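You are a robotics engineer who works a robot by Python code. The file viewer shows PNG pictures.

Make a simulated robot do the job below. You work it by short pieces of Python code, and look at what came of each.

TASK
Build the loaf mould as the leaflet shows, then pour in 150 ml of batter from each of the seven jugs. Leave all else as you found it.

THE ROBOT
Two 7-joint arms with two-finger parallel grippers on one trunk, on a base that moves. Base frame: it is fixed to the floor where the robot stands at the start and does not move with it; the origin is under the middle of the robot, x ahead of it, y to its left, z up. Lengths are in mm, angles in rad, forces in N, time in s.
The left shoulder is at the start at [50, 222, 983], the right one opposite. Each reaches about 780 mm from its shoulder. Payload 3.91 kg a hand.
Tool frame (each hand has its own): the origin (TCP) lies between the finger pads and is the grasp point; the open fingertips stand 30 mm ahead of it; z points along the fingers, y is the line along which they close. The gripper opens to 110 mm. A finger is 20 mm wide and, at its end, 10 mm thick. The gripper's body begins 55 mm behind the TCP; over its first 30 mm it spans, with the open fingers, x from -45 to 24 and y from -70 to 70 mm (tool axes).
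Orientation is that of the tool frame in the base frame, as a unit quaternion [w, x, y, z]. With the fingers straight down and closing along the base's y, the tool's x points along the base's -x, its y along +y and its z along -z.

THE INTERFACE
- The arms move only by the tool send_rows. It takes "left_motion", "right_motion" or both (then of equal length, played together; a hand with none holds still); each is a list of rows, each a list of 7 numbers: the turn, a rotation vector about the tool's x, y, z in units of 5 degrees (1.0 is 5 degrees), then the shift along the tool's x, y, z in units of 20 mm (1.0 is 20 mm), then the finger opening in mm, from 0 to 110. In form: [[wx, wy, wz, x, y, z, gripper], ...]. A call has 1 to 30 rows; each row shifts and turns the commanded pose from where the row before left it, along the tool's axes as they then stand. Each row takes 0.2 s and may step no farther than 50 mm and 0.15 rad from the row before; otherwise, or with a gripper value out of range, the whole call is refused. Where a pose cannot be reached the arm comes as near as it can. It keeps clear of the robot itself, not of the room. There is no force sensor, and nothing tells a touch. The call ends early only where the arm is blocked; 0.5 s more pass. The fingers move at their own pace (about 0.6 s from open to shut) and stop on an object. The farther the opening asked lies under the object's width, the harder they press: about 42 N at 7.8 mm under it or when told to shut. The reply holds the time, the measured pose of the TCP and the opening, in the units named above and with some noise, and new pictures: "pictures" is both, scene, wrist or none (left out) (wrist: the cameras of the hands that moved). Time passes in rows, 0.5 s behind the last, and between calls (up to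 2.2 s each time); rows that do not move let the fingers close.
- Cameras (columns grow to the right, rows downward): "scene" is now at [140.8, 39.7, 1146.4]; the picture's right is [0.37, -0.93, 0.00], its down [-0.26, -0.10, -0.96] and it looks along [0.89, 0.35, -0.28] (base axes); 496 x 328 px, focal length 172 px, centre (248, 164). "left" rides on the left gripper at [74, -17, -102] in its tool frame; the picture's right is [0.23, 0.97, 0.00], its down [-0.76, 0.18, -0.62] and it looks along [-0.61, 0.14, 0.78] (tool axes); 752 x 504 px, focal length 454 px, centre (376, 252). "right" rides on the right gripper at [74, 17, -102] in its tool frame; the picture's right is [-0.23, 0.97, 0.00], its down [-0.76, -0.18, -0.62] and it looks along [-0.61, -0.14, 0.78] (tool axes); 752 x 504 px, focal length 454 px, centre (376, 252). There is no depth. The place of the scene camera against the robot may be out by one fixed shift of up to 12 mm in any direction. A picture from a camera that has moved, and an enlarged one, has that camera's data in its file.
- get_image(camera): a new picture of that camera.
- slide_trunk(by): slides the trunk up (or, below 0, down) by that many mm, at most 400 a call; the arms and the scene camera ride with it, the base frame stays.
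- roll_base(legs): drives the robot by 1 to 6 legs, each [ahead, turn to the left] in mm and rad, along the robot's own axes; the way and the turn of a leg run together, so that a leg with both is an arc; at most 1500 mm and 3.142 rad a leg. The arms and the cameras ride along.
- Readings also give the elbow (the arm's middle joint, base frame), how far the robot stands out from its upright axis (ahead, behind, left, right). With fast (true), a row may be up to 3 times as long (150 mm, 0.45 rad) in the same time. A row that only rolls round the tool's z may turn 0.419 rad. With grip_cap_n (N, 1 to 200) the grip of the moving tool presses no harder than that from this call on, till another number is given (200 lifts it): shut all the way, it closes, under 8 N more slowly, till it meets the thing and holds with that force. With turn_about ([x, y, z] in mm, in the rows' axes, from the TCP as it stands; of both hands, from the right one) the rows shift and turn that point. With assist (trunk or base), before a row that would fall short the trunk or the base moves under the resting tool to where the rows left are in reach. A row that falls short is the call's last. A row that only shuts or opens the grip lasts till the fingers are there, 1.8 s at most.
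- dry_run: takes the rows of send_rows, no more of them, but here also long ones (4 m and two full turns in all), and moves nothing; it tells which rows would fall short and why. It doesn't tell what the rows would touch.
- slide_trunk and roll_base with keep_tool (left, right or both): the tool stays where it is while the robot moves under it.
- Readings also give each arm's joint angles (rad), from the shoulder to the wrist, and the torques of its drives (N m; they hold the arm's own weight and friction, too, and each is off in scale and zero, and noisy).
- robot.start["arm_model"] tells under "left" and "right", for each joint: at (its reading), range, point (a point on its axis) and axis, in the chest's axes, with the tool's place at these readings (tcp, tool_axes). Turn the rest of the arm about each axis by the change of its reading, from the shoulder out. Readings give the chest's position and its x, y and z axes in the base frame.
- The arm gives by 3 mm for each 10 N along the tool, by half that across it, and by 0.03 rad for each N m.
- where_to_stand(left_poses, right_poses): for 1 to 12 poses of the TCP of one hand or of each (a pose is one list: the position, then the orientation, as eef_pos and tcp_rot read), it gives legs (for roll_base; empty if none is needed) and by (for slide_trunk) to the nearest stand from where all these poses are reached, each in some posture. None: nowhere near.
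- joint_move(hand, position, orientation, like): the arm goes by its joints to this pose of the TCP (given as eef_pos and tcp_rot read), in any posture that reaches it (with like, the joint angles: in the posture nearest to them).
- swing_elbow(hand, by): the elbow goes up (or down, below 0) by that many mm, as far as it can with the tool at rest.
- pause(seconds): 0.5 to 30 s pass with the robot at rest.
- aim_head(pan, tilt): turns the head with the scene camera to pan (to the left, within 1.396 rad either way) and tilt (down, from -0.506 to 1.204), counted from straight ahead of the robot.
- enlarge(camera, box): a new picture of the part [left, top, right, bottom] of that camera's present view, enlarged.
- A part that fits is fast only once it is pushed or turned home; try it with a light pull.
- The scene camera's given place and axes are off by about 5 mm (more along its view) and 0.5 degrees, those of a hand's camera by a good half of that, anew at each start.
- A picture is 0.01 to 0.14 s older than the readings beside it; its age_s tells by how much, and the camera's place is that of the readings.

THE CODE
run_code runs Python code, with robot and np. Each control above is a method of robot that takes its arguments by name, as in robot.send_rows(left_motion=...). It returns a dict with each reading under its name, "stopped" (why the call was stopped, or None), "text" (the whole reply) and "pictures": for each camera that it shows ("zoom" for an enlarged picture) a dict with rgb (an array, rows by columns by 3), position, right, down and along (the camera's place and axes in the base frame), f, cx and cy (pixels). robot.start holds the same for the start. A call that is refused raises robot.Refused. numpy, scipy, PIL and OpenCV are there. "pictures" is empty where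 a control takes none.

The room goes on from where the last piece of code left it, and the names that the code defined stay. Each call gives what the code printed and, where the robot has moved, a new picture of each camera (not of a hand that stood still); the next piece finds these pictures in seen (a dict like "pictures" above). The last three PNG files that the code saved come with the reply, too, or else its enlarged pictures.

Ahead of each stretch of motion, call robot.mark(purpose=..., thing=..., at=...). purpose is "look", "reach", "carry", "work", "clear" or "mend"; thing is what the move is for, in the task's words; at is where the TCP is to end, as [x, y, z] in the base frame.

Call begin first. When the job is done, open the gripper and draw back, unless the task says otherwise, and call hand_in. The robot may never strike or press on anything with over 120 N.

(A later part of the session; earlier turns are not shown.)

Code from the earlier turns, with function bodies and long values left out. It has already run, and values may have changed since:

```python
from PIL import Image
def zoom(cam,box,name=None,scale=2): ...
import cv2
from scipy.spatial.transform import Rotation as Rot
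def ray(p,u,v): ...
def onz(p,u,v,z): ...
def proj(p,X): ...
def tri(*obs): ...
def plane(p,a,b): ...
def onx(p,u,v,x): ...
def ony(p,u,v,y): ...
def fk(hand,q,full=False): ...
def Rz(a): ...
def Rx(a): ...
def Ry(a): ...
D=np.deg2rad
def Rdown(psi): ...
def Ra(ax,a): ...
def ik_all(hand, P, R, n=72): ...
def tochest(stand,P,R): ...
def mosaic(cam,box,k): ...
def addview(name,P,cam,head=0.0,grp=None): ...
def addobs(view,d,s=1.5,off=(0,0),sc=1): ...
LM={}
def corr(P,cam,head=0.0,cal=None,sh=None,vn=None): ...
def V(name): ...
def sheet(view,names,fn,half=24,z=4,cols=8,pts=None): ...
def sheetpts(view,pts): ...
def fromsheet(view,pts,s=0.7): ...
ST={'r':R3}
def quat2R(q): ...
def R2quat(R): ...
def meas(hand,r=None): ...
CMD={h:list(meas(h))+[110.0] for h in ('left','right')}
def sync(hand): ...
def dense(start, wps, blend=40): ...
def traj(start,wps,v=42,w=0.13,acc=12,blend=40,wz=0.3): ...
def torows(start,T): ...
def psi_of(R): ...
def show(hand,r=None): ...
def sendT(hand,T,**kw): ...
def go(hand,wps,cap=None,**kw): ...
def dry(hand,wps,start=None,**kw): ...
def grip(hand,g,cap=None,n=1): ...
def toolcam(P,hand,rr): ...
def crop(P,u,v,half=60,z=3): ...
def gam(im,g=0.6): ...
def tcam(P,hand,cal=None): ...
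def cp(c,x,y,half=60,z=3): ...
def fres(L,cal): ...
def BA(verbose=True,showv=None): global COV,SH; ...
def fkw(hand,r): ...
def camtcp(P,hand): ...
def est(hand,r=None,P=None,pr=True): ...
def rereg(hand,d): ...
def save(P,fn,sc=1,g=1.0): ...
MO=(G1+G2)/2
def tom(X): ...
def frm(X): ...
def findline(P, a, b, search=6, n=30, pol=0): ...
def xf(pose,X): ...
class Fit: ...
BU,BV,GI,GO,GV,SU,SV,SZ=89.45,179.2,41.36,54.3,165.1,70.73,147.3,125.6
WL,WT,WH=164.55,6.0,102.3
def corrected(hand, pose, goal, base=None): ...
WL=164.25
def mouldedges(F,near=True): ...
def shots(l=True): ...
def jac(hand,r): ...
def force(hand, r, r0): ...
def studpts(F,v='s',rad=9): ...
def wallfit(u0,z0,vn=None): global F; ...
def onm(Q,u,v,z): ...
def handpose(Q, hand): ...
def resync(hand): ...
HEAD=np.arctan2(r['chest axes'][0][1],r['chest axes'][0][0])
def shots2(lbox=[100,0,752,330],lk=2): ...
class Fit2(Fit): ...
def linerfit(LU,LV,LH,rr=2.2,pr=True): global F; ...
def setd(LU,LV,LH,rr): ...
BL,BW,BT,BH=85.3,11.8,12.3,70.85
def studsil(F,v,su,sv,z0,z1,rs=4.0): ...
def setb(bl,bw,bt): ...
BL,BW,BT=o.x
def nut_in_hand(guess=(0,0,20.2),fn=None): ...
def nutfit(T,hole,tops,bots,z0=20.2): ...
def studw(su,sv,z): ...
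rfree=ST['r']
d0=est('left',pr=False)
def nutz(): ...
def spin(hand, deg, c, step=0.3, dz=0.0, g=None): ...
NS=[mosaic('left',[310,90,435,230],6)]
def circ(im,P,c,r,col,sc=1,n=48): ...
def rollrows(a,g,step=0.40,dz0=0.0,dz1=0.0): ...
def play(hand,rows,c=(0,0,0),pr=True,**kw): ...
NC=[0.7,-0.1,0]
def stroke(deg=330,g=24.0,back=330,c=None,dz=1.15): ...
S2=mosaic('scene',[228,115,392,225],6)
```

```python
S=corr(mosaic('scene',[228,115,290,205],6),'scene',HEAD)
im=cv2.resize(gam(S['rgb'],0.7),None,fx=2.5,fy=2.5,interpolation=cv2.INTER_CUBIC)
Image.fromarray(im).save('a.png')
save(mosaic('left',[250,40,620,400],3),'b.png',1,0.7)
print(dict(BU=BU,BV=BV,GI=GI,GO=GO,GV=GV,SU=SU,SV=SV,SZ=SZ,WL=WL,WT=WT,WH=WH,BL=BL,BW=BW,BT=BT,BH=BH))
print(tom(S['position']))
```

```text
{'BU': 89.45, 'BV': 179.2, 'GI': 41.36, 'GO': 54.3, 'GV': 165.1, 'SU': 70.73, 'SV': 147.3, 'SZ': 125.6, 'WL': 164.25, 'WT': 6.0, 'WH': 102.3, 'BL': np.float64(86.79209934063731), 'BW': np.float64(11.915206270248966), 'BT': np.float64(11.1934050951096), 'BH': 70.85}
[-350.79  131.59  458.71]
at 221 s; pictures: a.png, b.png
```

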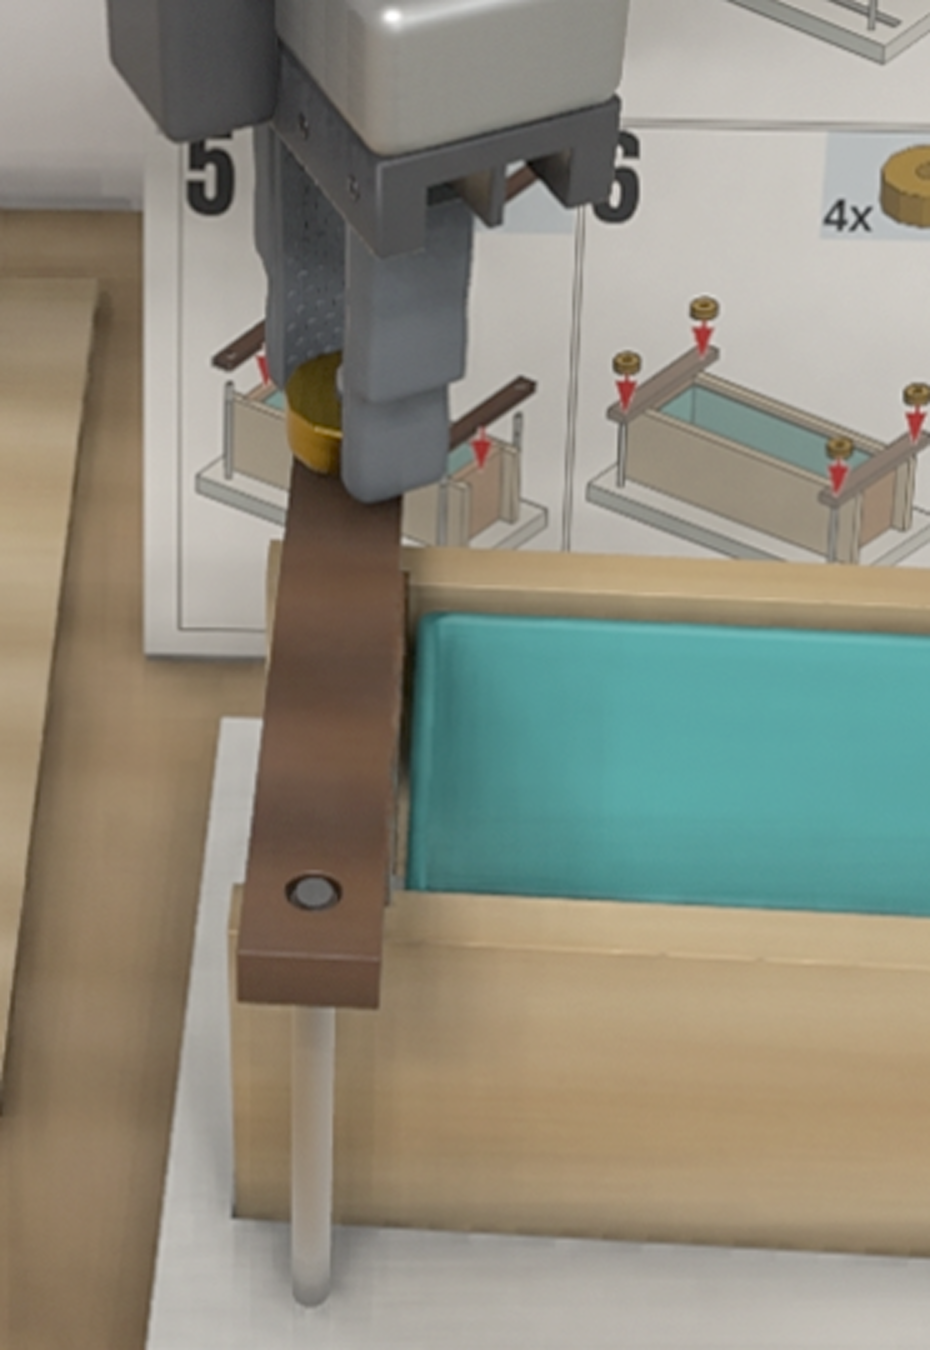

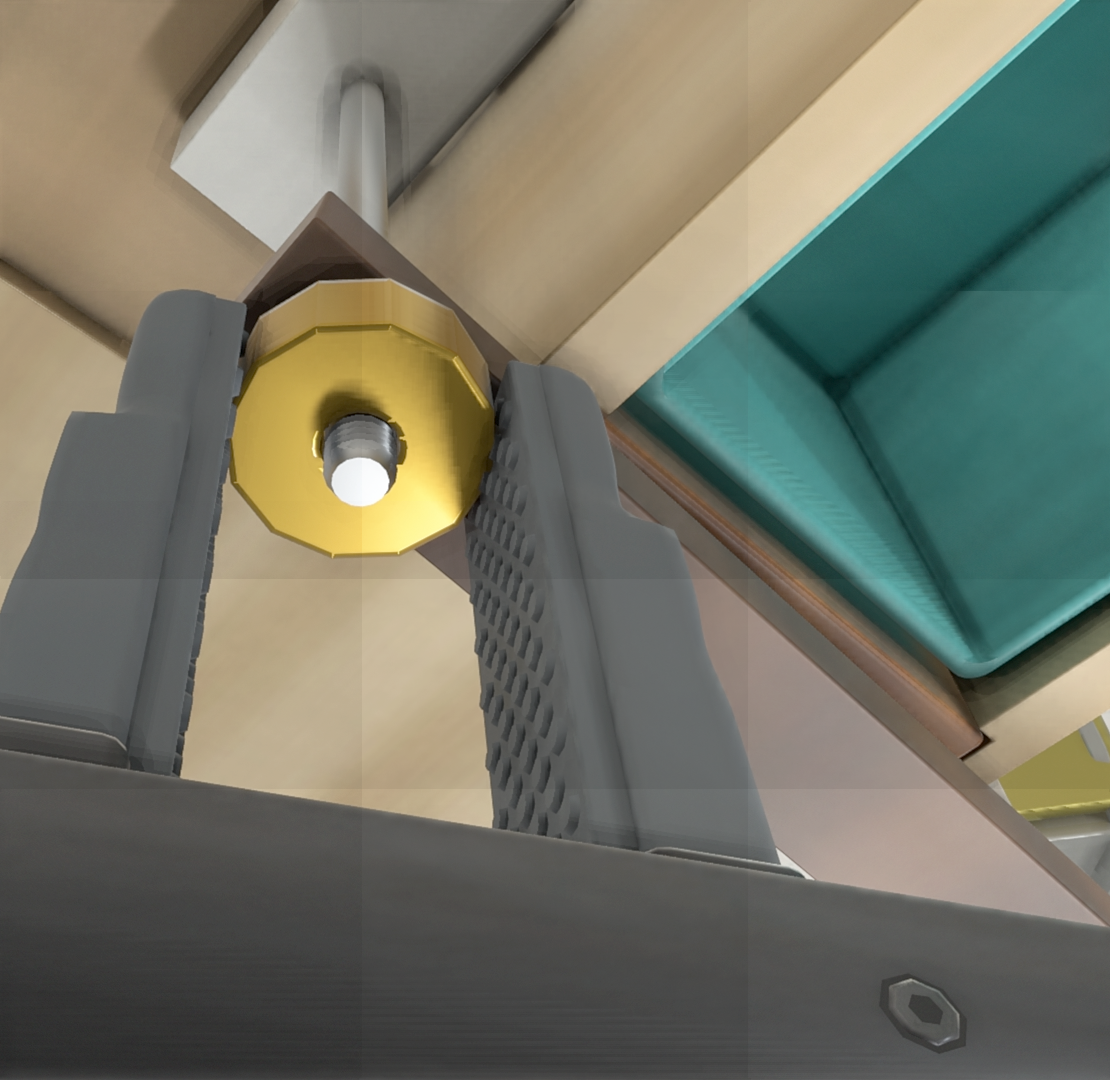

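```python
robot.mark(purpose='mend',thing='nut on far-left stud',at=[757,891,1026])
play('left',rollrows(-D(335),0,dz0=-0.7,dz1=-0.6),NC);nutz()
NS.append(mosaic('left',[310,90,435,230],6))
save(NS[-1],'a.png',0.75,0.8)
S=corr(mosaic('scene',[228,115,290,205],6),'scene',HEAD);save(S,'b.png',2,0.7)
```

```text
t 224.1 left pos [ 756.6  890.4 1025.8] err [ 0.56 -0.77  0.68] roterr(mrad) [-2.8   2.85  6.14] psi -90.6 grip 27.0 chest z 1236.6 stopped None
   q [1.178, 1.168, -1.148, 1.799, 1.438, -1.66, 2.882] tau [9.8, 3.41, 5.64, 0.38, -0.09, -0.82, 0.08] elbow [667.6, 1165.5, 1195.7]
nut bottom 110.4 (bar top 104.8) give [-0.91  0.11  0.76 -2.17  2.76  5.87]
F [1.06 1.02 2.29] M [0.6, 0.35, 0.1]
at 224 s; pictures: scene, left, a.png, b.png
```

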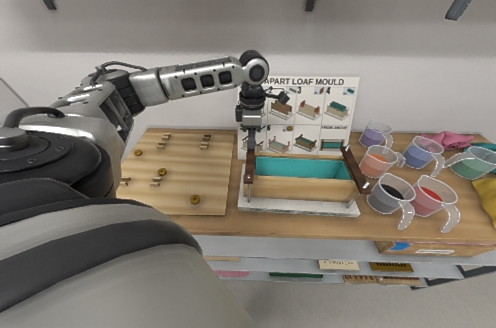

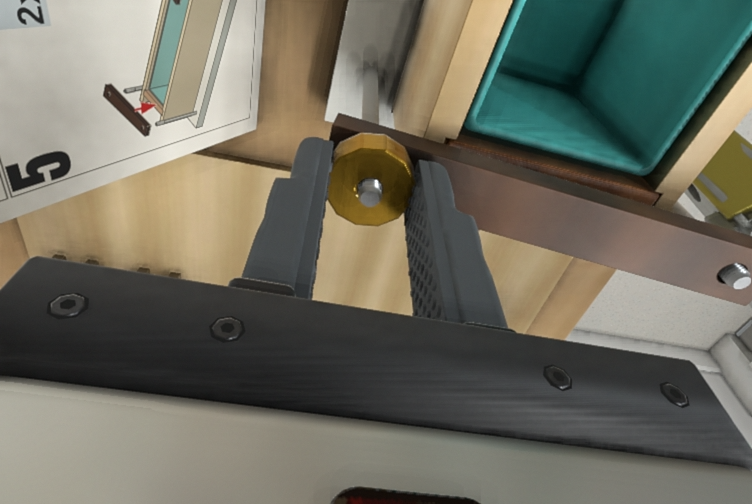

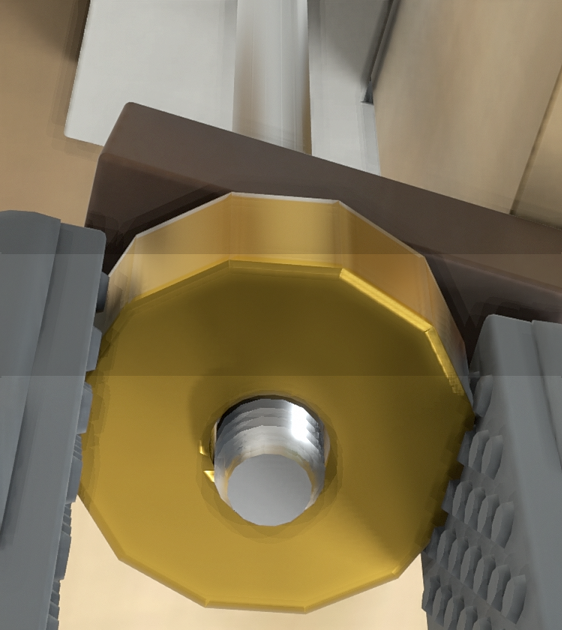

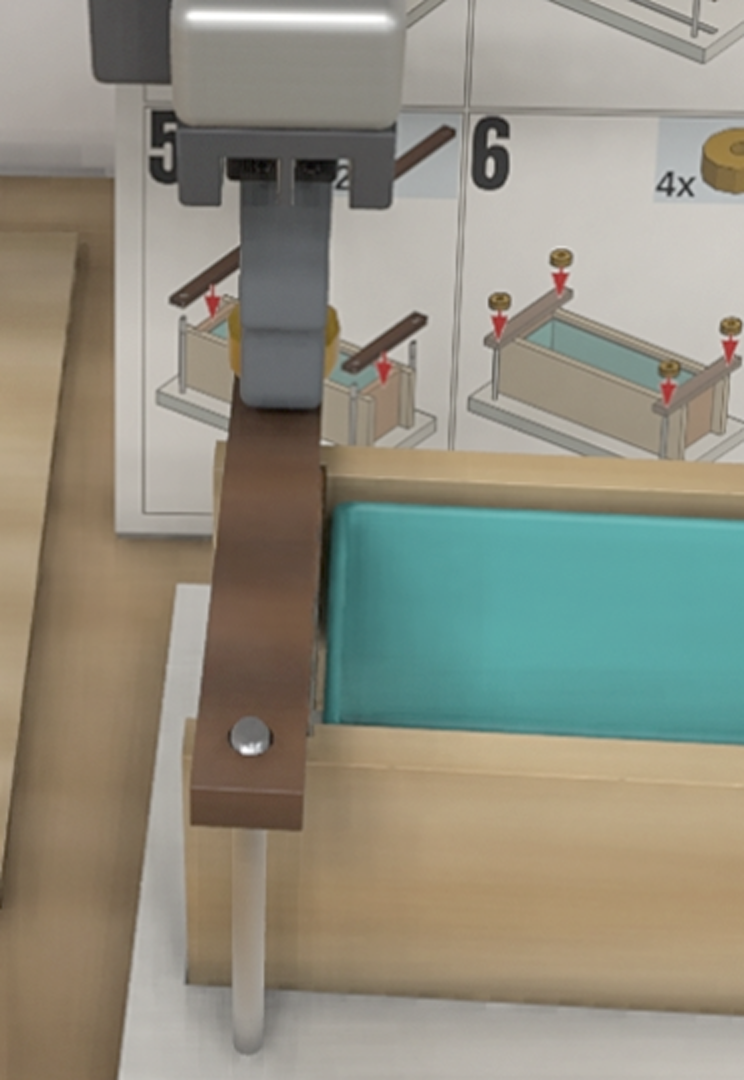

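```python
robot.mark(purpose='mend',thing='nut on far-left stud',at=[757,891,1027])
play('left',[[0,0,0,0,0,0,37]]+rollrows(D(270),37)+[[0,0,0,0,0,0,23]],NC,pr=False)
S=corr(mosaic('scene',[228,115,290,205],6),'scene',HEAD);save(S,'c.png',1.5,0.7)
play('left',rollrows(-D(255),23,dz0=-0.5,dz1=-0.4),NC);nutz()
NS.append(mosaic('left',[310,90,435,230],6))
save(NS[-1],'a.png',0.75,0.8)
S=corr(mosaic('scene',[228,115,290,205],6),'scene',HEAD);save(S,'b.png',1.5,0.7)
```

```text
t 231.3 left pos [ 757.9  890.7 1027.1] err [ 1.68 -0.47  1.08] roterr(mrad) [-1.2   1.6   2.66] psi -105.8 grip 27.2 chest z 1233.7 stopped None
   q [1.218, 1.175, -1.194, 1.799, 1.452, -1.648, 2.618] tau [10.35, 2.02, 5.63, 0.38, -0.05, 0.06, -0.03] elbow [670.4, 1166.5, 1196.0]
nut bottom 111.0 (bar top 104.8) give [-0.13  0.42  0.4  -1.79  1.06  1.87]
F [ 2.88 -2.94  0.78] M [0.5, 0.51, -0.01]
at 231 s; pictures: scene, left, c.png, a.png, b.png
```

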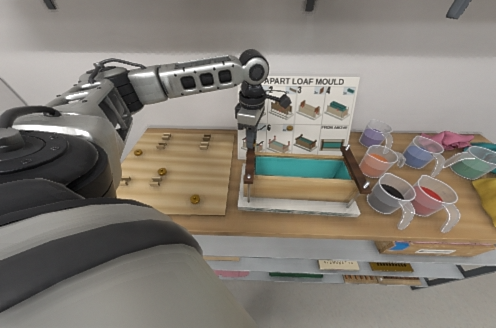

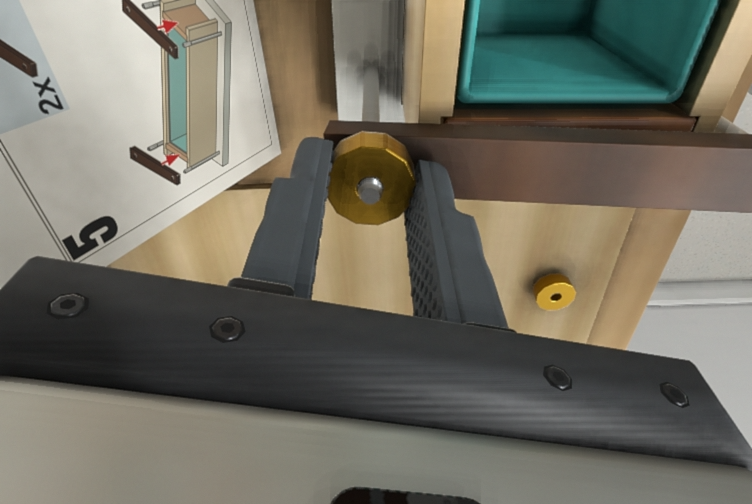

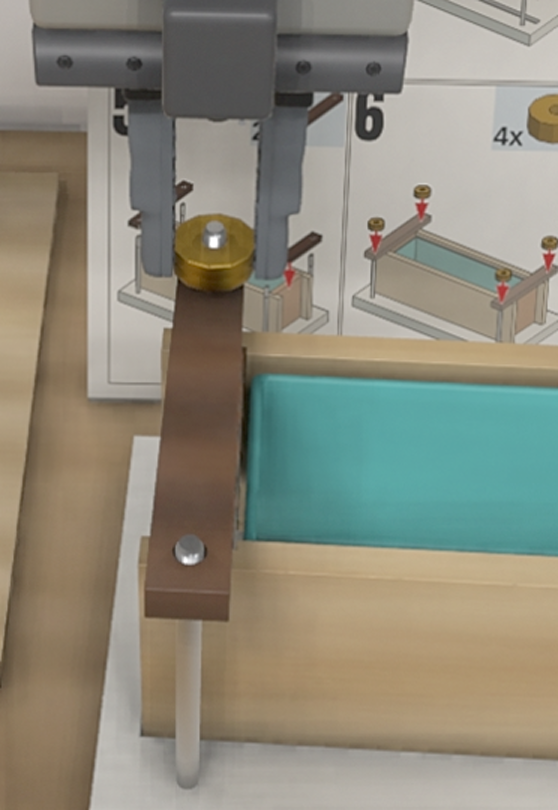

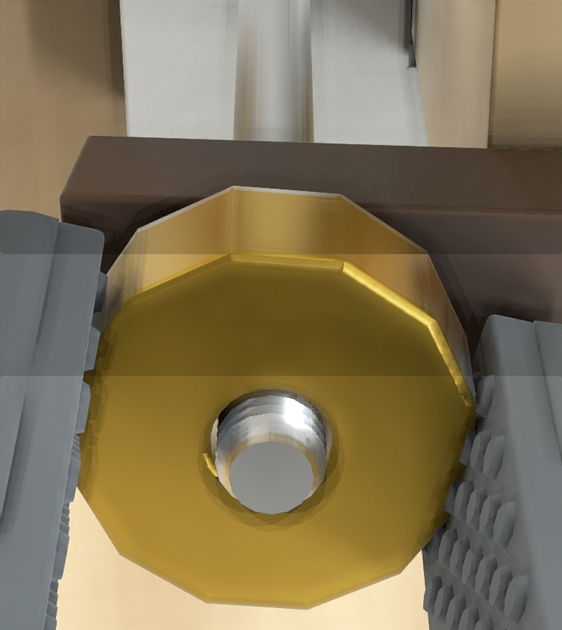

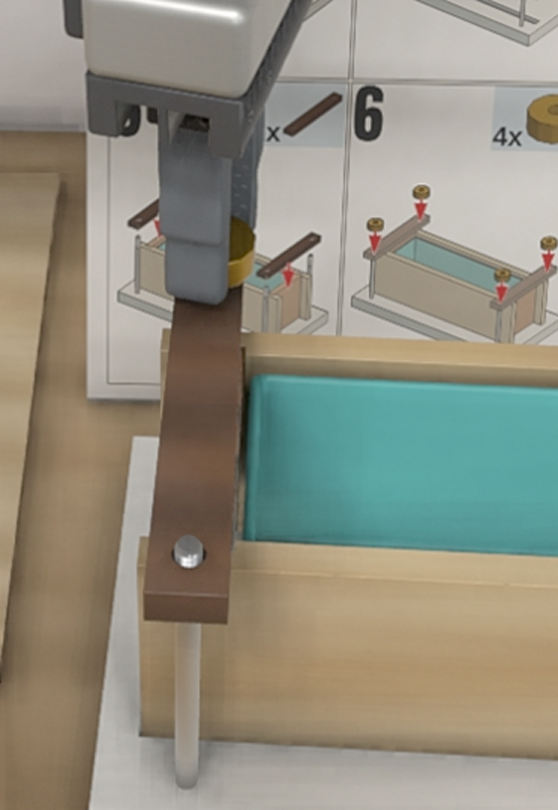

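```python
p,R,g=CMD['left']
Rn=Rdown(D(-98))
a=frm([-75,SV,172]);b=frm([-75,SV,153]);c=frm([-75,SV,136])
wps=[(p+[0,0,32],None,44,None,15),(a,Rn,44,None,15),(b,Rn,44,14,5),(c,Rn,44,5)]
dry('left',wps)
robot.mark(purpose='mend',thing='left bar',at=[float(x) for x in c])
grip('left',44)
go('left',wps,v=34)
d=est('left');force('left',ST['r'],rfree)
S=corr(mosaic('scene',[228,115,290,205],6),'scene',HEAD);save(S,'b.png',1.5,0.7)
```

```text
12 rows: left hand would fall short: row 5, 6, 7 (row 5: joint 6, 7 at its end (1 is at the shoulder); short by 10.0 mm and 0.017 rad; another posture of the arm reaches the last pose; with assist the robot looks for a place from which the rows are in reach)
t 231.9 left pos [ 758.   890.6 1027.2] err [ 1.78 -0.57  1.18] roterr(mrad) [-1.2   1.6   2.66] psi -105.8 grip 44.0 chest z 1233.7 stopped None
   q [1.218, 1.175, -1.194, 1.799, 1.452, -1.646, 2.618] tau [9.97, 2.17, 5.31, 0.82, 0.04, -0.05, -0.01] elbow [670.4, 1166.5, 1196.0]
12 rows
t 233.4 left pos [ 666.6  894.2 1058.7] err [56.23 -3.56 37.33] roterr(mrad) [  4.13  -1.71 -52.96] psi -101.0 grip 44.0 chest z 1233.7 stopped None
   q [1.236, 1.223, -1.138, 2.152, 1.541, -1.735, 3.007] tau [7.96, 1.39, 4.54, 0.0, 0.05, 0.0, 0.03] elbow [666.4, 1180.5, 1203.6]
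reading/fk/cam minus cmd
[[ 56.23  -3.56  37.33   4.13  -1.71 -52.96]
 [ 56.4   -4.47  36.26   5.44   0.71 -56.01]
 [ 54.31  -4.47  39.09   5.95   0.25 -54.47]]
F [ 2.62 -5.55 -3.93] M [1.04, 0.59, 0.05]
at 233 s; pictures: scene, left, b.png
```

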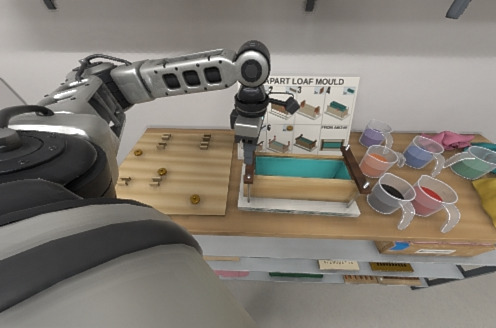

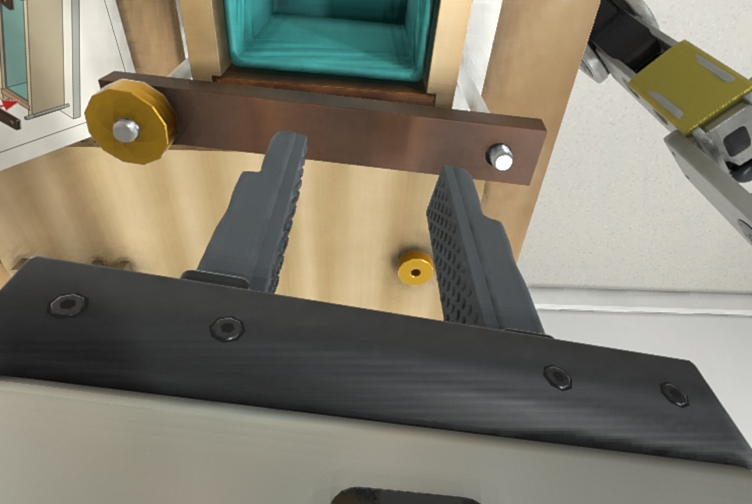

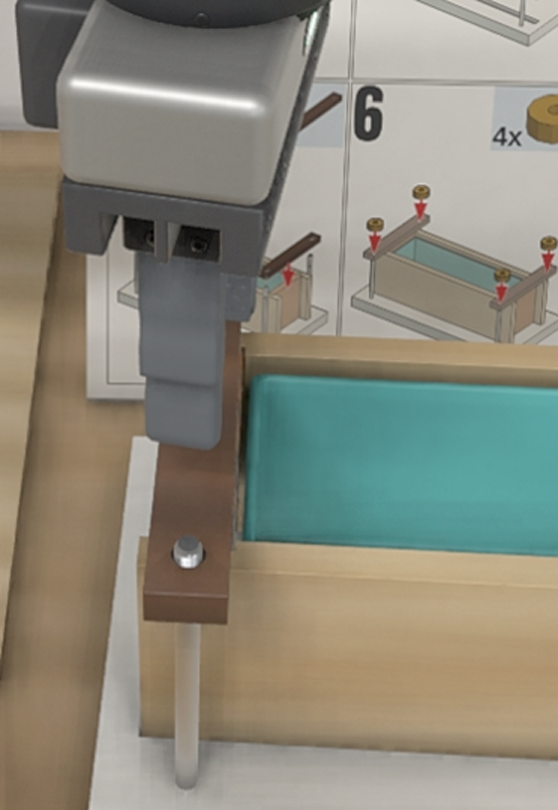

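```python
print(ST['r']['text'])
resync('left');print(CMD['left'],psi_of(CMD['left'][1]))
def safe(hand,wps,**kw):
    T=traj(CMD[hand],wps,**kw);n=len(T)
    if n>30: T=[T[i] for i in np.linspace(0,n-1,30).round().astype(int)]
    r=robot.dry_run(**{hand+'_motion':torows(CMD[hand],T)})
    ok=r['text'].startswith('every row is in reach')
    if not ok: print(n,'rows:',r['text'])
    return ok
def gos(hand,wps,cap=None,**kw):
    assert safe(hand,wps,**kw),'not in reach'
    r=go(hand,wps,cap=cap,**kw)
    if 'short' in r['text']: print(r['text'])
    return r
for ps in (-110,-120,-130,-140):
    Rn=Rdown(D(ps))
    wps=[(frm([-75,SV,172]),Rn,44,None,15),(frm([-75,SV,153]),Rn,44,14,5),(frm([-75,SV,136]),Rn,44,5)]
    print(ps,safe('left',wps))
```

```text
time: 233.4
left_eef_pos: [666.6, 894.2, 1058.7]
left_tcp_rot: [0.002, -0.636, 0.772, 0.001]
left_gripper_width: 44.0
left_joint angles: [1.236, 1.223, -1.138, 2.152, 1.541, -1.735, 3.007]
left_joint torques: [7.96, 1.39, 4.54, 0.0, 0.05, 0.0, 0.03]
left_elbow: [666.4, 1180.5, 1203.6]
left hand out of reach, approached as far as the arm can: row 5 (row 5: joint 7 at its end (1 is at the shoulder); short by 10.0 mm and 0.017 rad)
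right_eef_pos: [516.8, 654.7, 1354.2]
right_tcp_rot: [0.0, 0.357, 0.934, 0.001]
right_gripper_width: 110.2
right_joint angles: [2.197, 0.065, -1.407, 1.075, -1.07, 2.011, -1.963]
right_joint torques: [10.69, 2.56, 3.67, -1.4, 0.02, -0.1, -0.08]
right_elbow: [276.7, 560.9, 1413.6]
left joints allow a turn about the tool's z of: [5.934, 0.0]
trunk travel left (down, up): [-475.0, 8.0]
robot x, y, heading: [212.0, 917.0, -0.731]
stands out: [449.0, 293.0, 563.0, 293.0]
chest position: [210.9, 917.7, 1233.7]
chest axes: [[0.7454, -0.6666, -0.0002], [0.6666, 0.7454, -0.0001], [0.0002, -0.0001, 1.0]]
head pan, tilt: [0.75, 0.799]
[array([ 666.02,  893.6 , 1058.93]), array([[-0.19, -0.98,  0.  ],
       [-0.98,  0.19,  0.01],
       [-0.01,  0.  , -1.  ]]), np.float64(44.0)] -101.1215504648315
-110 True
-120 True
-130 True
-140 True
at 233 s; pictures: scene
```

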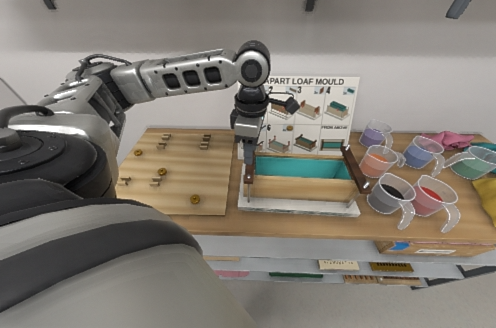

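```python
Rn=Rdown(D(-120))
tip=frm([-48,SV,0]);off=Rn[:,1]*27
H=lambda z:tip+off+[0,0,z+30]
robot.mark(purpose='mend',thing='left bar',at=[float(x) for x in H(106)])
gos('left',[(H(138),Rn,44,None,12),(H(123),Rn,44,12)],v=30)
d=est('left');r0=ST['r']
```

```text
6 rows
t 235.0 left pos [ 615.6  912.7 1038.5] err [1.64 2.73 0.13] roterr(mrad) [-3.73  2.46  0.03] psi -120.0 grip 44.0 chest z 1233.7 stopped None
   q [1.161, 1.297, -1.154, 2.363, 1.511, -1.658, 2.819] tau [6.72, 1.66, 3.83, 0.7, -0.02, -0.12, 0.07] elbow [650.0, 1197.4, 1203.8]
reading/fk/cam minus cmd
[[ 1.64  2.73  0.13 -3.73  2.46  0.03]
 [ 1.7   1.88 -1.19 -3.83  2.31  1.65]
 [ 0.19  2.42  1.35 -2.74  3.63 -0.67]]
at 235 s; pictures: scene, left
```

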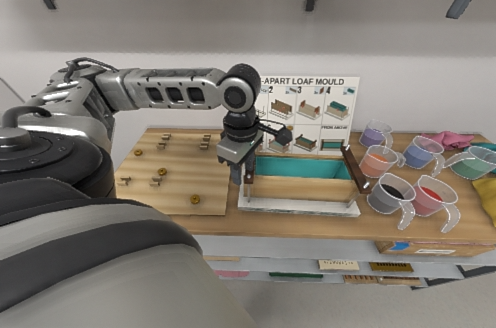

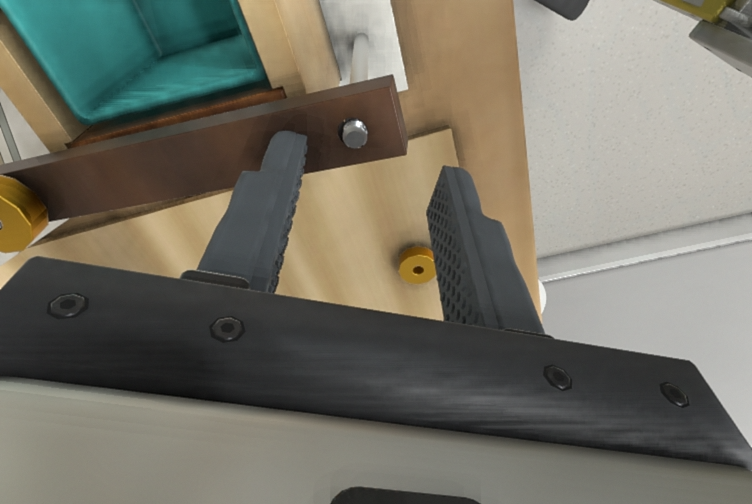

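```python
robot.mark(purpose='mend',thing='left bar',at=[float(x) for x in H(107)])
gos('left',[(H(107),Rn,44,4)],v=4)
d=est('left');force('left',ST['r'],r0)
S=corr(mosaic('scene',[228,115,290,205],6),'scene',HEAD);save(S,'b.png',1.5,0.7)
```

```text
4 rows
t 236.1 left pos [ 615.   911.  1019.7] err [ 1.04  1.03 -2.67] roterr(mrad) [-2.73  0.73  0.03] psi -120.0 grip 44.0 chest z 1233.7 stopped None
   q [1.121, 1.292, -1.182, 2.358, 1.454, -1.62, 2.819] tau [6.77, 2.07, 4.2, 0.58, -0.02, -0.06, 0.08] elbow [652.1, 1196.4, 1196.6]
reading/fk/cam minus cmd
[[ 1.04  1.03 -2.67 -2.73  0.73  0.03]
 [ 1.7   0.69 -2.27 -3.39  1.03  3.02]
 [ 0.3   1.72  0.63 -1.09  1.64  0.66]]
F [0.71 1.56 0.74] M [-0.36, 0.15, 0.01]
at 236 s; pictures: scene, left, b.png
```

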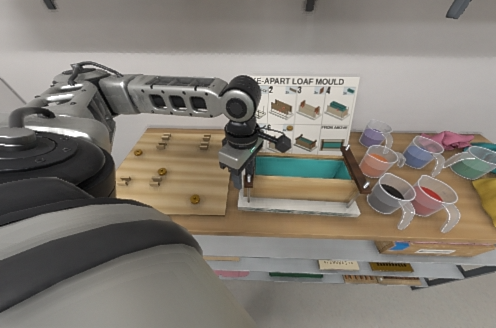

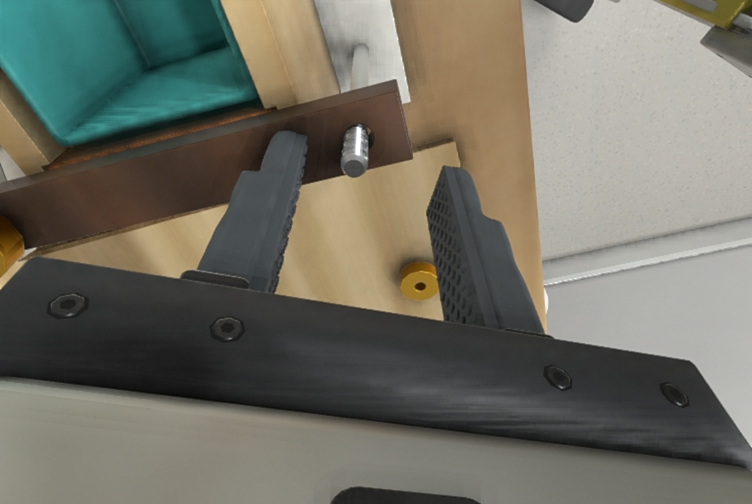

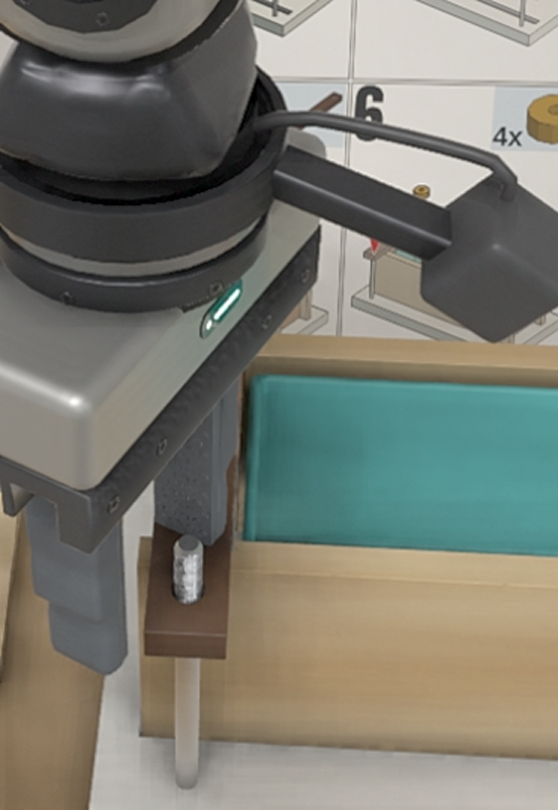

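```python
M=corr(mosaic('left',[385,250,455,320],6),'left');save(M,'a.png',2,0.8)
print(proj(M,[623.9,1065.9,884.3]))
print([k for k in LM if 'nut' in k or 'board' in k or 'bd' in k], {k:LM[k] for k in LM if 'nut' in k or 'board' in k or 'bd' in k})
```

```text
[210.44 212.04]
['nutA', 'nutB', 'nutC', 'nutD'] {'nutA': array([ 833.76, 1342.87,  884.4 ]), 'nutB': array([ 623.85, 1065.94,  884.37]), 'nutC': array([ 735.7 , 1210.3 ,  884.38]), 'nutD': array([ 827.48, 1026.1 ,  884.34])}
at 236 s; pictures: a.png
```

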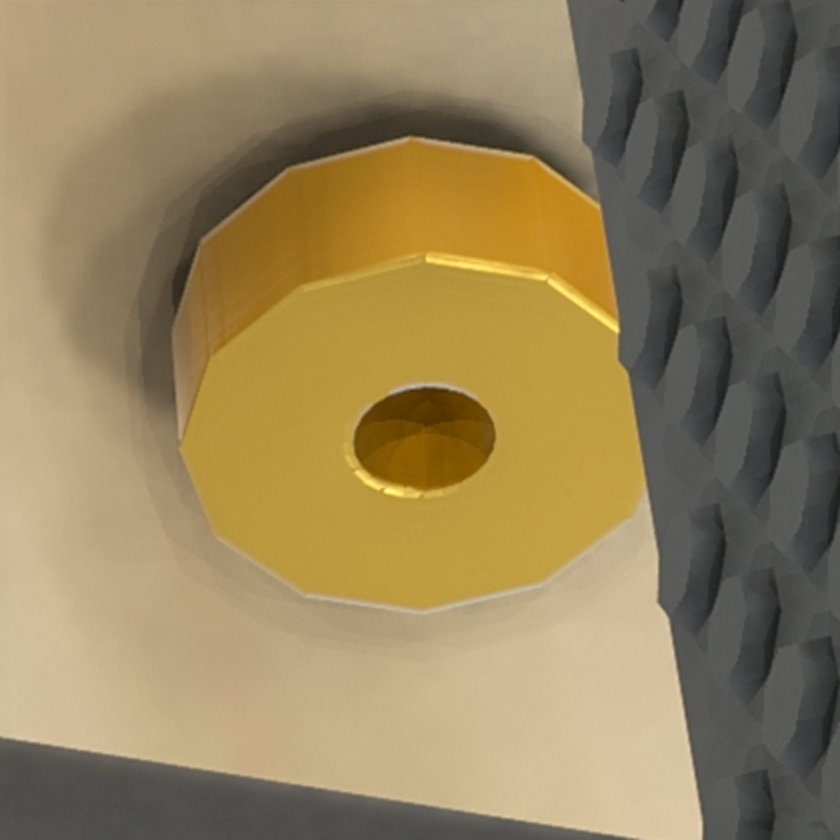

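```python
def nutang(M,hole,verts,sc=2):
    c=onz(M,hole[0]/sc,hole[1]/sc,884.3);a=np.array([np.arctan2(*(onz(M,u/sc,v/sc,884.3)-c)[1::-1]) for u,v in verts])
    a0=np.rad2deg(np.angle(np.exp(12j*a).mean())/12);print('centre',c,'vertex deg',round(a0,1),'psi for flats: %.1f mod 30'%((a0+15)%30));return c,a0
cB,aB=nutang(M,(425,437),[(427,254),(302,286),(210,354),(181,444),(216,535),(306,594),(426,609),(546,583),(549,274)])
psB=(aB+15)%30-150
if psB<-140: psB+=30
print(psB)
Rn=Rdown(D(psB));p=CMD['left'][0]
nb=np.array([623.9,1065.9,0])
wps=[(p+[0,0,42],None,44,None,20),(nb+[0,0,1040],Rn,44,None,60),(nb+[0,0,935],Rn,44)]
print(safe('left',wps+[(nb+[0,0,904],Rn,44)]))
```

```text
centre [ 623.91 1067.02  884.3 ] vertex deg -13.6 psi for flats: 1.4 mod 30
-118.5883423627049
True
at 236 s; pictures: scene
```

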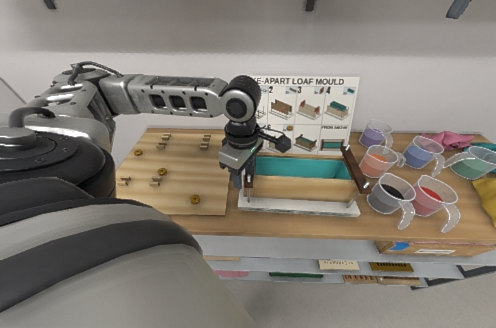

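```python
robot.mark(purpose='reach',thing='second nut',at=[623.9,1066,904.3])
gos('left',wps)
d=est('left')
M,T=nut_in_hand();M=mosaic('left',[320,60,450,180],6);T=tcam(M,'left');save(M,'a.png',1,0.8)
S=corr(mosaic('scene',[228,115,290,205],6),'scene',HEAD);save(S,'b.png',2,0.7)
```

```text
10 rows
t 238.6 left pos [ 622.7 1067.3  933.7] err [-1.2  1.4 -1.3] roterr(mrad) [-4.46 -0.32  3.17] psi -118.4 grip 44.0 chest z 1232.8 stopped None
   q [0.979, 1.868, -1.581, 2.386, 1.241, -1.054, 2.409] tau [1.23, 4.09, 3.18, 1.18, -0.05, 0.02, 0.06] elbow [546.5, 1303.6, 1268.5]
reading/fk/cam minus cmd
[[-1.2   1.4  -1.3  -4.46 -0.32  3.17]
 [-1.17  0.61 -1.13 -4.12 -0.93  3.33]
 [-1.2   1.88 -1.46 -3.71 -0.33  1.66]]
at 239 s; pictures: scene, left, a.png, b.png
```

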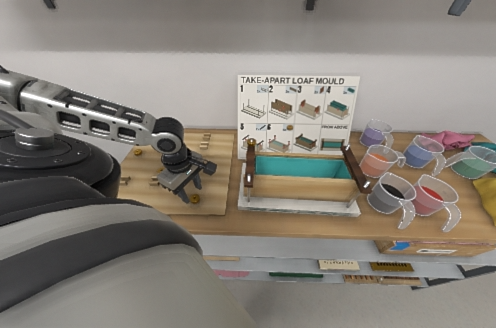

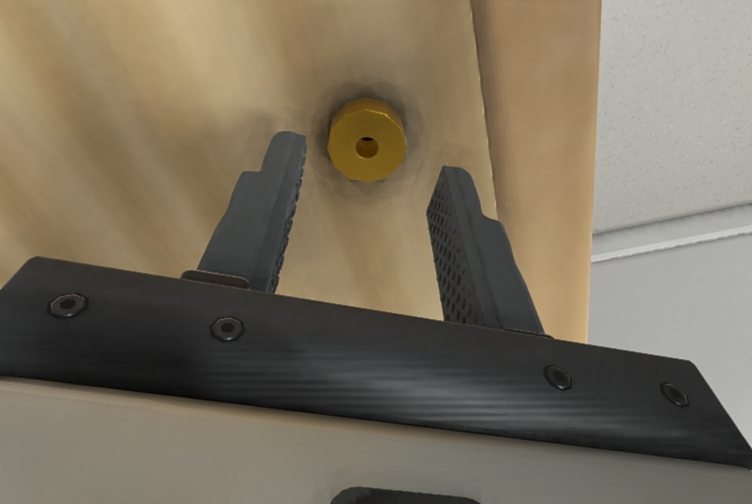

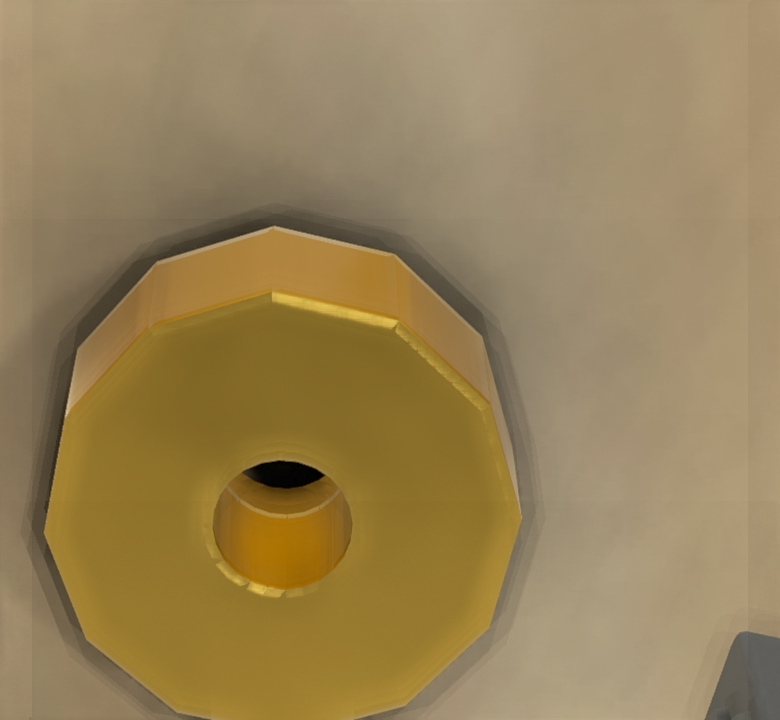

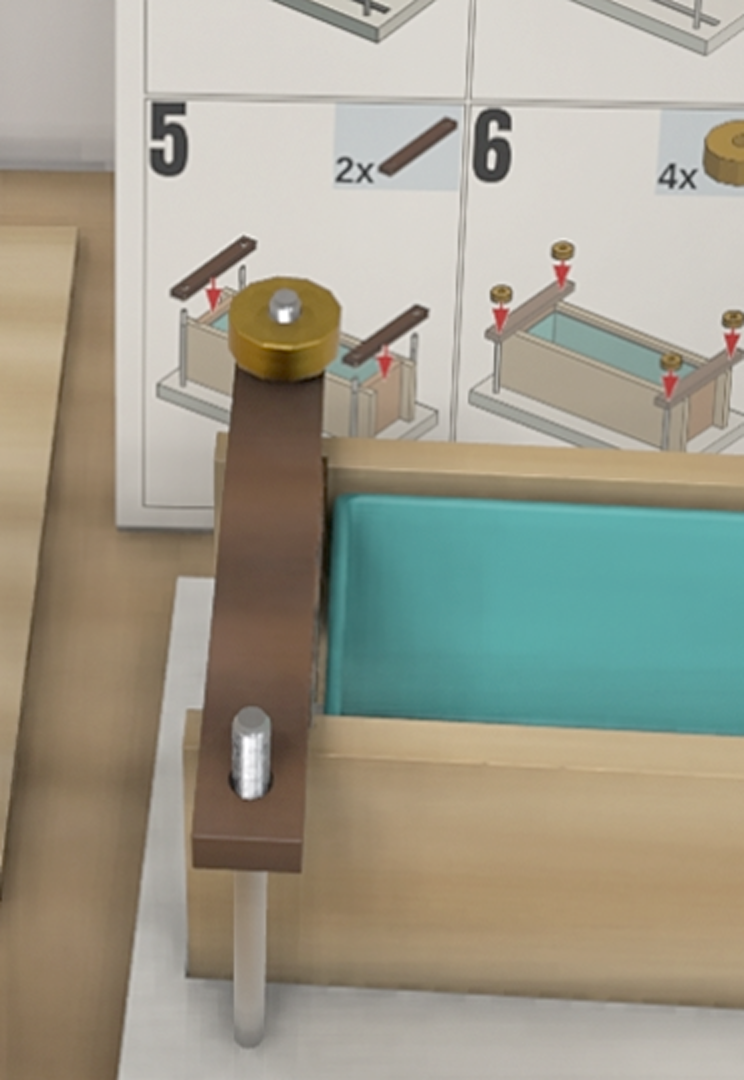

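```python
def pick_nut(hole,T,d):
    p,R,g=CMD['left'];zt=p[2]+d[2]-884.3
    c=onz(T,*hole,zt);print('nut in tool',c)
    Ra_=Rot.from_rotvec(d[3:]/1000).as_matrix()@R
    rereg('left',np.array([d[0],d[1],d[2],d[3]*0.5,d[4]*0.5,0]));p=CMD['left'][0]
    X=p+Ra_@c;print('nut world',X)
    tgt=np.array([X[0],X[1],904.5])
    return tgt
tgt=pick_nut((283,525),T,d)
robot.mark(purpose='reach',thing='second nut',at=[float(x) for x in tgt])
gos('left',[(tgt,Rn,40)],v=12,acc=8)
grip('left',0)
d=est('left');M,T=nut_in_hand(fn='a.png')
```

```text
nut in tool [ 1.08 -1.45 49.4 ]
nut world [ 623.5  1065.35  884.31]
4 rows
t 239.7 left pos [ 625.1 1064.5  903.5] err [ 1.6  -0.85 -1.  ] roterr(mrad) [-4.46 -0.32  3.17] psi -118.4 grip 40.4 chest z 1232.8 stopped None
   q [0.937, 1.792, -1.637, 2.328, 1.155, -0.988, 2.461] tau [1.89, 4.36, 3.03, 1.29, -0.07, 0.03, 0.03] elbow [563.8, 1295.8, 1260.9]
t 240.7 left pos [ 625.2 1064.5  903.2] err [ 1.7  -0.85 -1.3 ] roterr(mrad) [-4.46 -0.32  3.17] psi -118.4 grip 27.2 chest z 1232.8 stopped None
   q [0.935, 1.792, -1.639, 2.328, 1.154, -0.986, 2.461] tau [2.47, 4.58, 3.29, 1.62, 0.04, -0.06, 0.01] elbow [563.8, 1295.8, 1260.9]
reading/fk/cam minus cmd
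[[ 1.7  -0.85 -1.3  -4.46 -0.32  3.17]
 [ 0.36 -0.55 -0.49 -3.45  1.34  2.65]
 [ 1.29  0.77  1.3  -2.8  -0.44  4.61]]
at 241 s; pictures: scene, left, a.png
```

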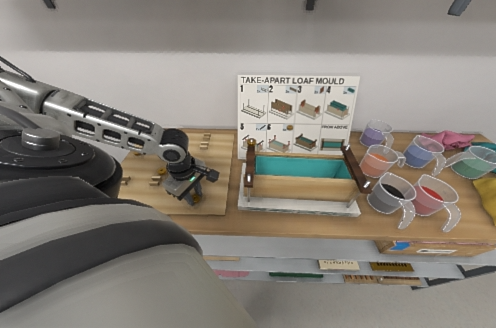

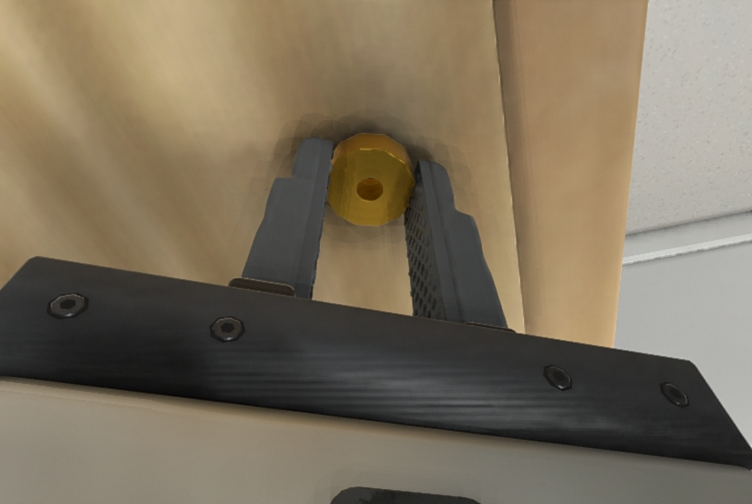

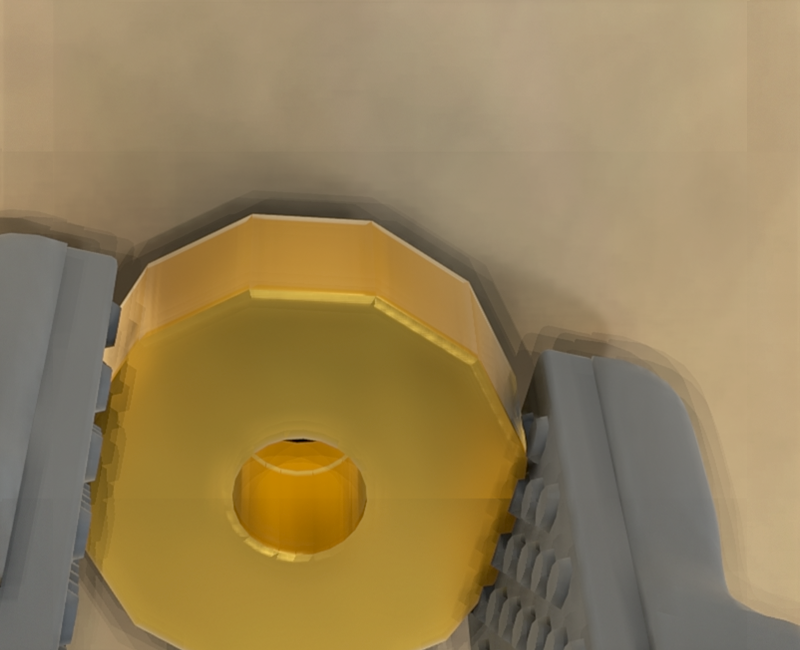

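```python
NC=onz(T,300,496,20.2);print(NC)
def hoverpose(su,sv,psi,NC,gap=3.0):
    R=Rdown(D(psi));return studw(su,sv,SZ+gap+NC[2]+16.5)-R@[NC[0],NC[1],0],R
ph,Rh=hoverpose(-1,1,-116,NC);p=CMD['left'][0]
wps=[(np.array([p[0],p[1]-20,1075]),None,0,None,70),(ph+[0,0,24],Rh,0,None,18),(ph,Rh,0,12)]
robot.mark(purpose='carry',thing='second nut',at=[float(x) for x in ph])
gos('left',wps)
def estn(hand,n=4):
    ds=[est(hand,pr=False) for _ in range(n)];return np.mean(ds,0)
d=est('left');rfree=ST['r']
def studview(su,sv,d,fn='a.png',box=[320,20,430,230]):
    M=mosaic('left',box,6);T=tcam(M,'left');p,R,g=CMD['left'];p=p+d[:3];R=Rot.from_rotvec(d[3:]/1000).as_matrix()@R
    W=dict(T);W['position']=p+R@T['position']
    for k in('right','down','along'): W[k]=R@T[k]
    im=gam(M['rgb'],0.8).copy();circ(im,W,studw(su,sv,0),4,(255,0,0));circ(im,W,studw(su,sv,40),4,(255,0,0));circ(im,W,p+R@NC,4.3,(0,0,255))
    Image.fromarray(im).save(fn)
    e=studw(su,sv,0)-(p+R@(NC+[0,0,16.5]));print('stud minus collar (by readings)',e[:2],'collar z',(p+R@(NC+[0,0,16.5]))[2]-MO[2])
    return W,p+R@(NC+[0,0,16.5])
W,cw=studview(-1,1,d)
```

```text
[ 0.79 -0.19 20.2 ]
12 rows
t 243.6 left pos [ 615.6  898.8 1050.7] err [0.78 0.45 0.03] roterr(mrad) [-4.03 -4.88  0.19] psi -116.0 grip 27.2 chest z 1233.1 stopped None
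   q [1.234, 1.237, -1.169, 2.335, 1.545, -1.7, 2.92] tau [7.25, 2.11, 4.26, 0.5, -0.06, 0.02, 0.07] elbow [661.1, 1178.4, 1204.5]
reading/fk/cam minus cmd
[[ 0.78  0.45  0.03 -4.03 -4.88  0.19]
 [ 0.05 -1.24  0.05 -5.9  -2.6  -0.67]
 [-0.19 -0.06  1.2  -5.32 -3.12 -2.03]]
stud minus collar (by readings) [-0.34  0.47] collar z 129.0301599447513
at 244 s; pictures: scene, left, a.png
```

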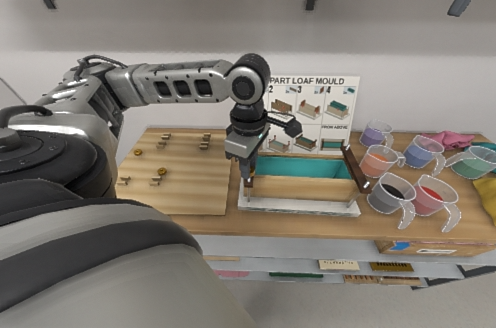

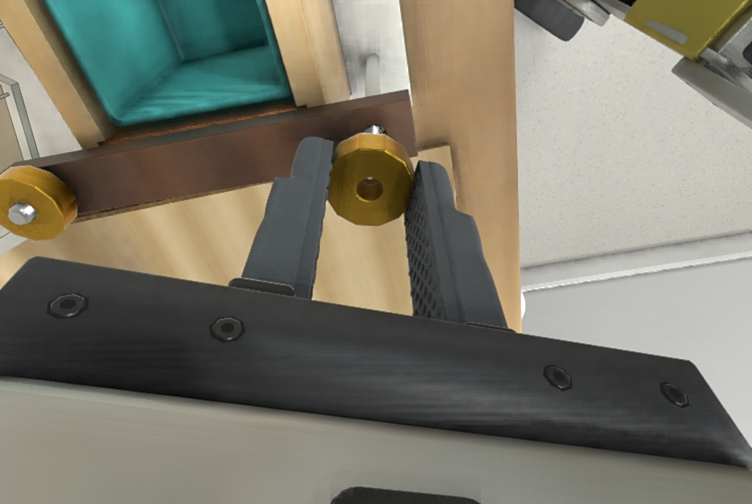

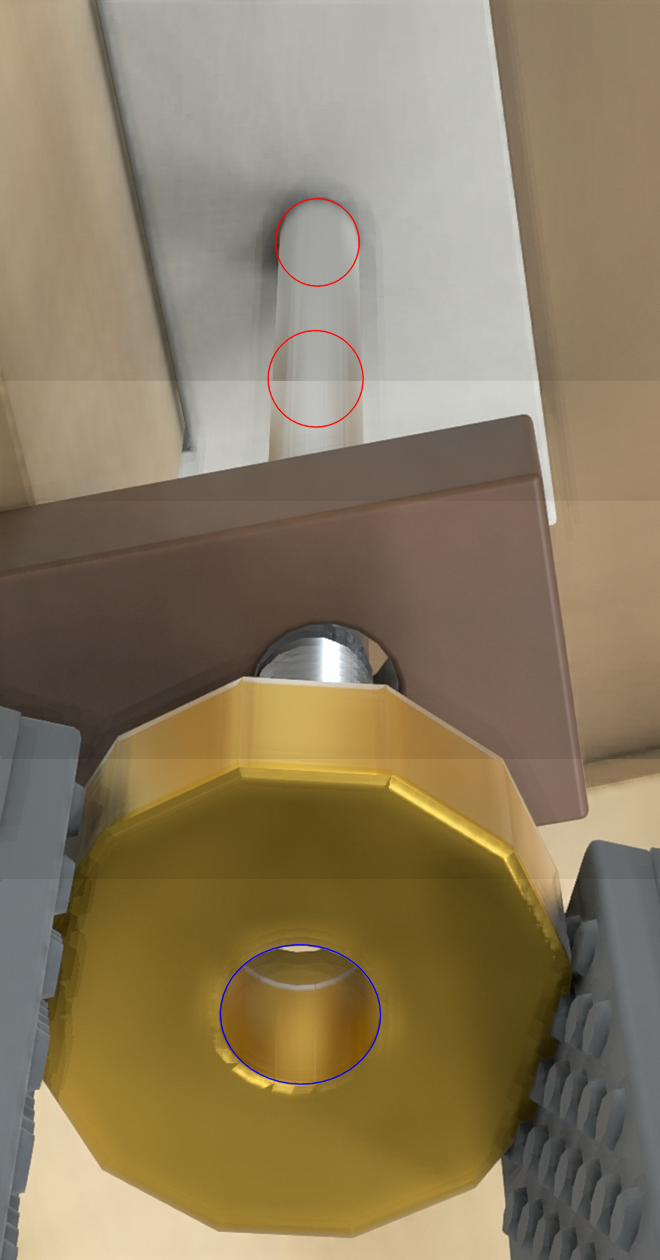

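```python
def nutz():
    d=est('left',pr=False);z=CMD['left'][0][2]+d[2]-NC[2]-16.5-MO[2];print('collar bottom %.1f (bar top 104.8)'%z,'give',d-d0);force('left',ST['r'],rfree);return z,d-d0
def slide_on(su,sv,cw,extra=(0,0)):
    p,R,g=CMD['left'];e=studw(su,sv,0)-cw;e[2]=0;e[:2]+=extra
    zc=cw[2]-MO[2]
    tgt=p+e+[0,0,108.4-3.5-zc]
    robot.mark(purpose='work',thing='nut on its stud',at=[float(x) for x in tgt])
    gos('left',[(p+e+[0,0,-2],R,0,3,1),(p+e+[0,0,-8],R,0,3,1),(tgt,R,0,7)],v=7,acc=5)
    nutz();NS.append(mosaic('left',[310,90,435,230],6));save(NS[-1],'a.png',0.75,0.8)
d0=d.copy();slide_on(-1,1,cw)
```

```text
6 rows
t 245.1 left pos [ 614.5  898.1 1031.3] err [ 0.02 -0.71  4.76] roterr(mrad) [-7.42 -6.99  4.64] psi -115.7 grip 26.9 chest z 1232.8 stopped None
   q [1.185, 1.241, -1.197, 2.335, 1.48, -1.655, 2.916] tau [4.53, 2.02, 1.78, 0.49, 0.22, -0.5, 0.03] elbow [659.7, 1185.8, 1197.4]
collar bottom 109.9 (bar top 104.8) give [ 0.46 -0.54  4.99 -1.07 -2.74  3.87]
F [-0.76  0.31 -8.14] M [0.5, -0.0, -0.04]
at 245 s; pictures: scene, left, a.png
```

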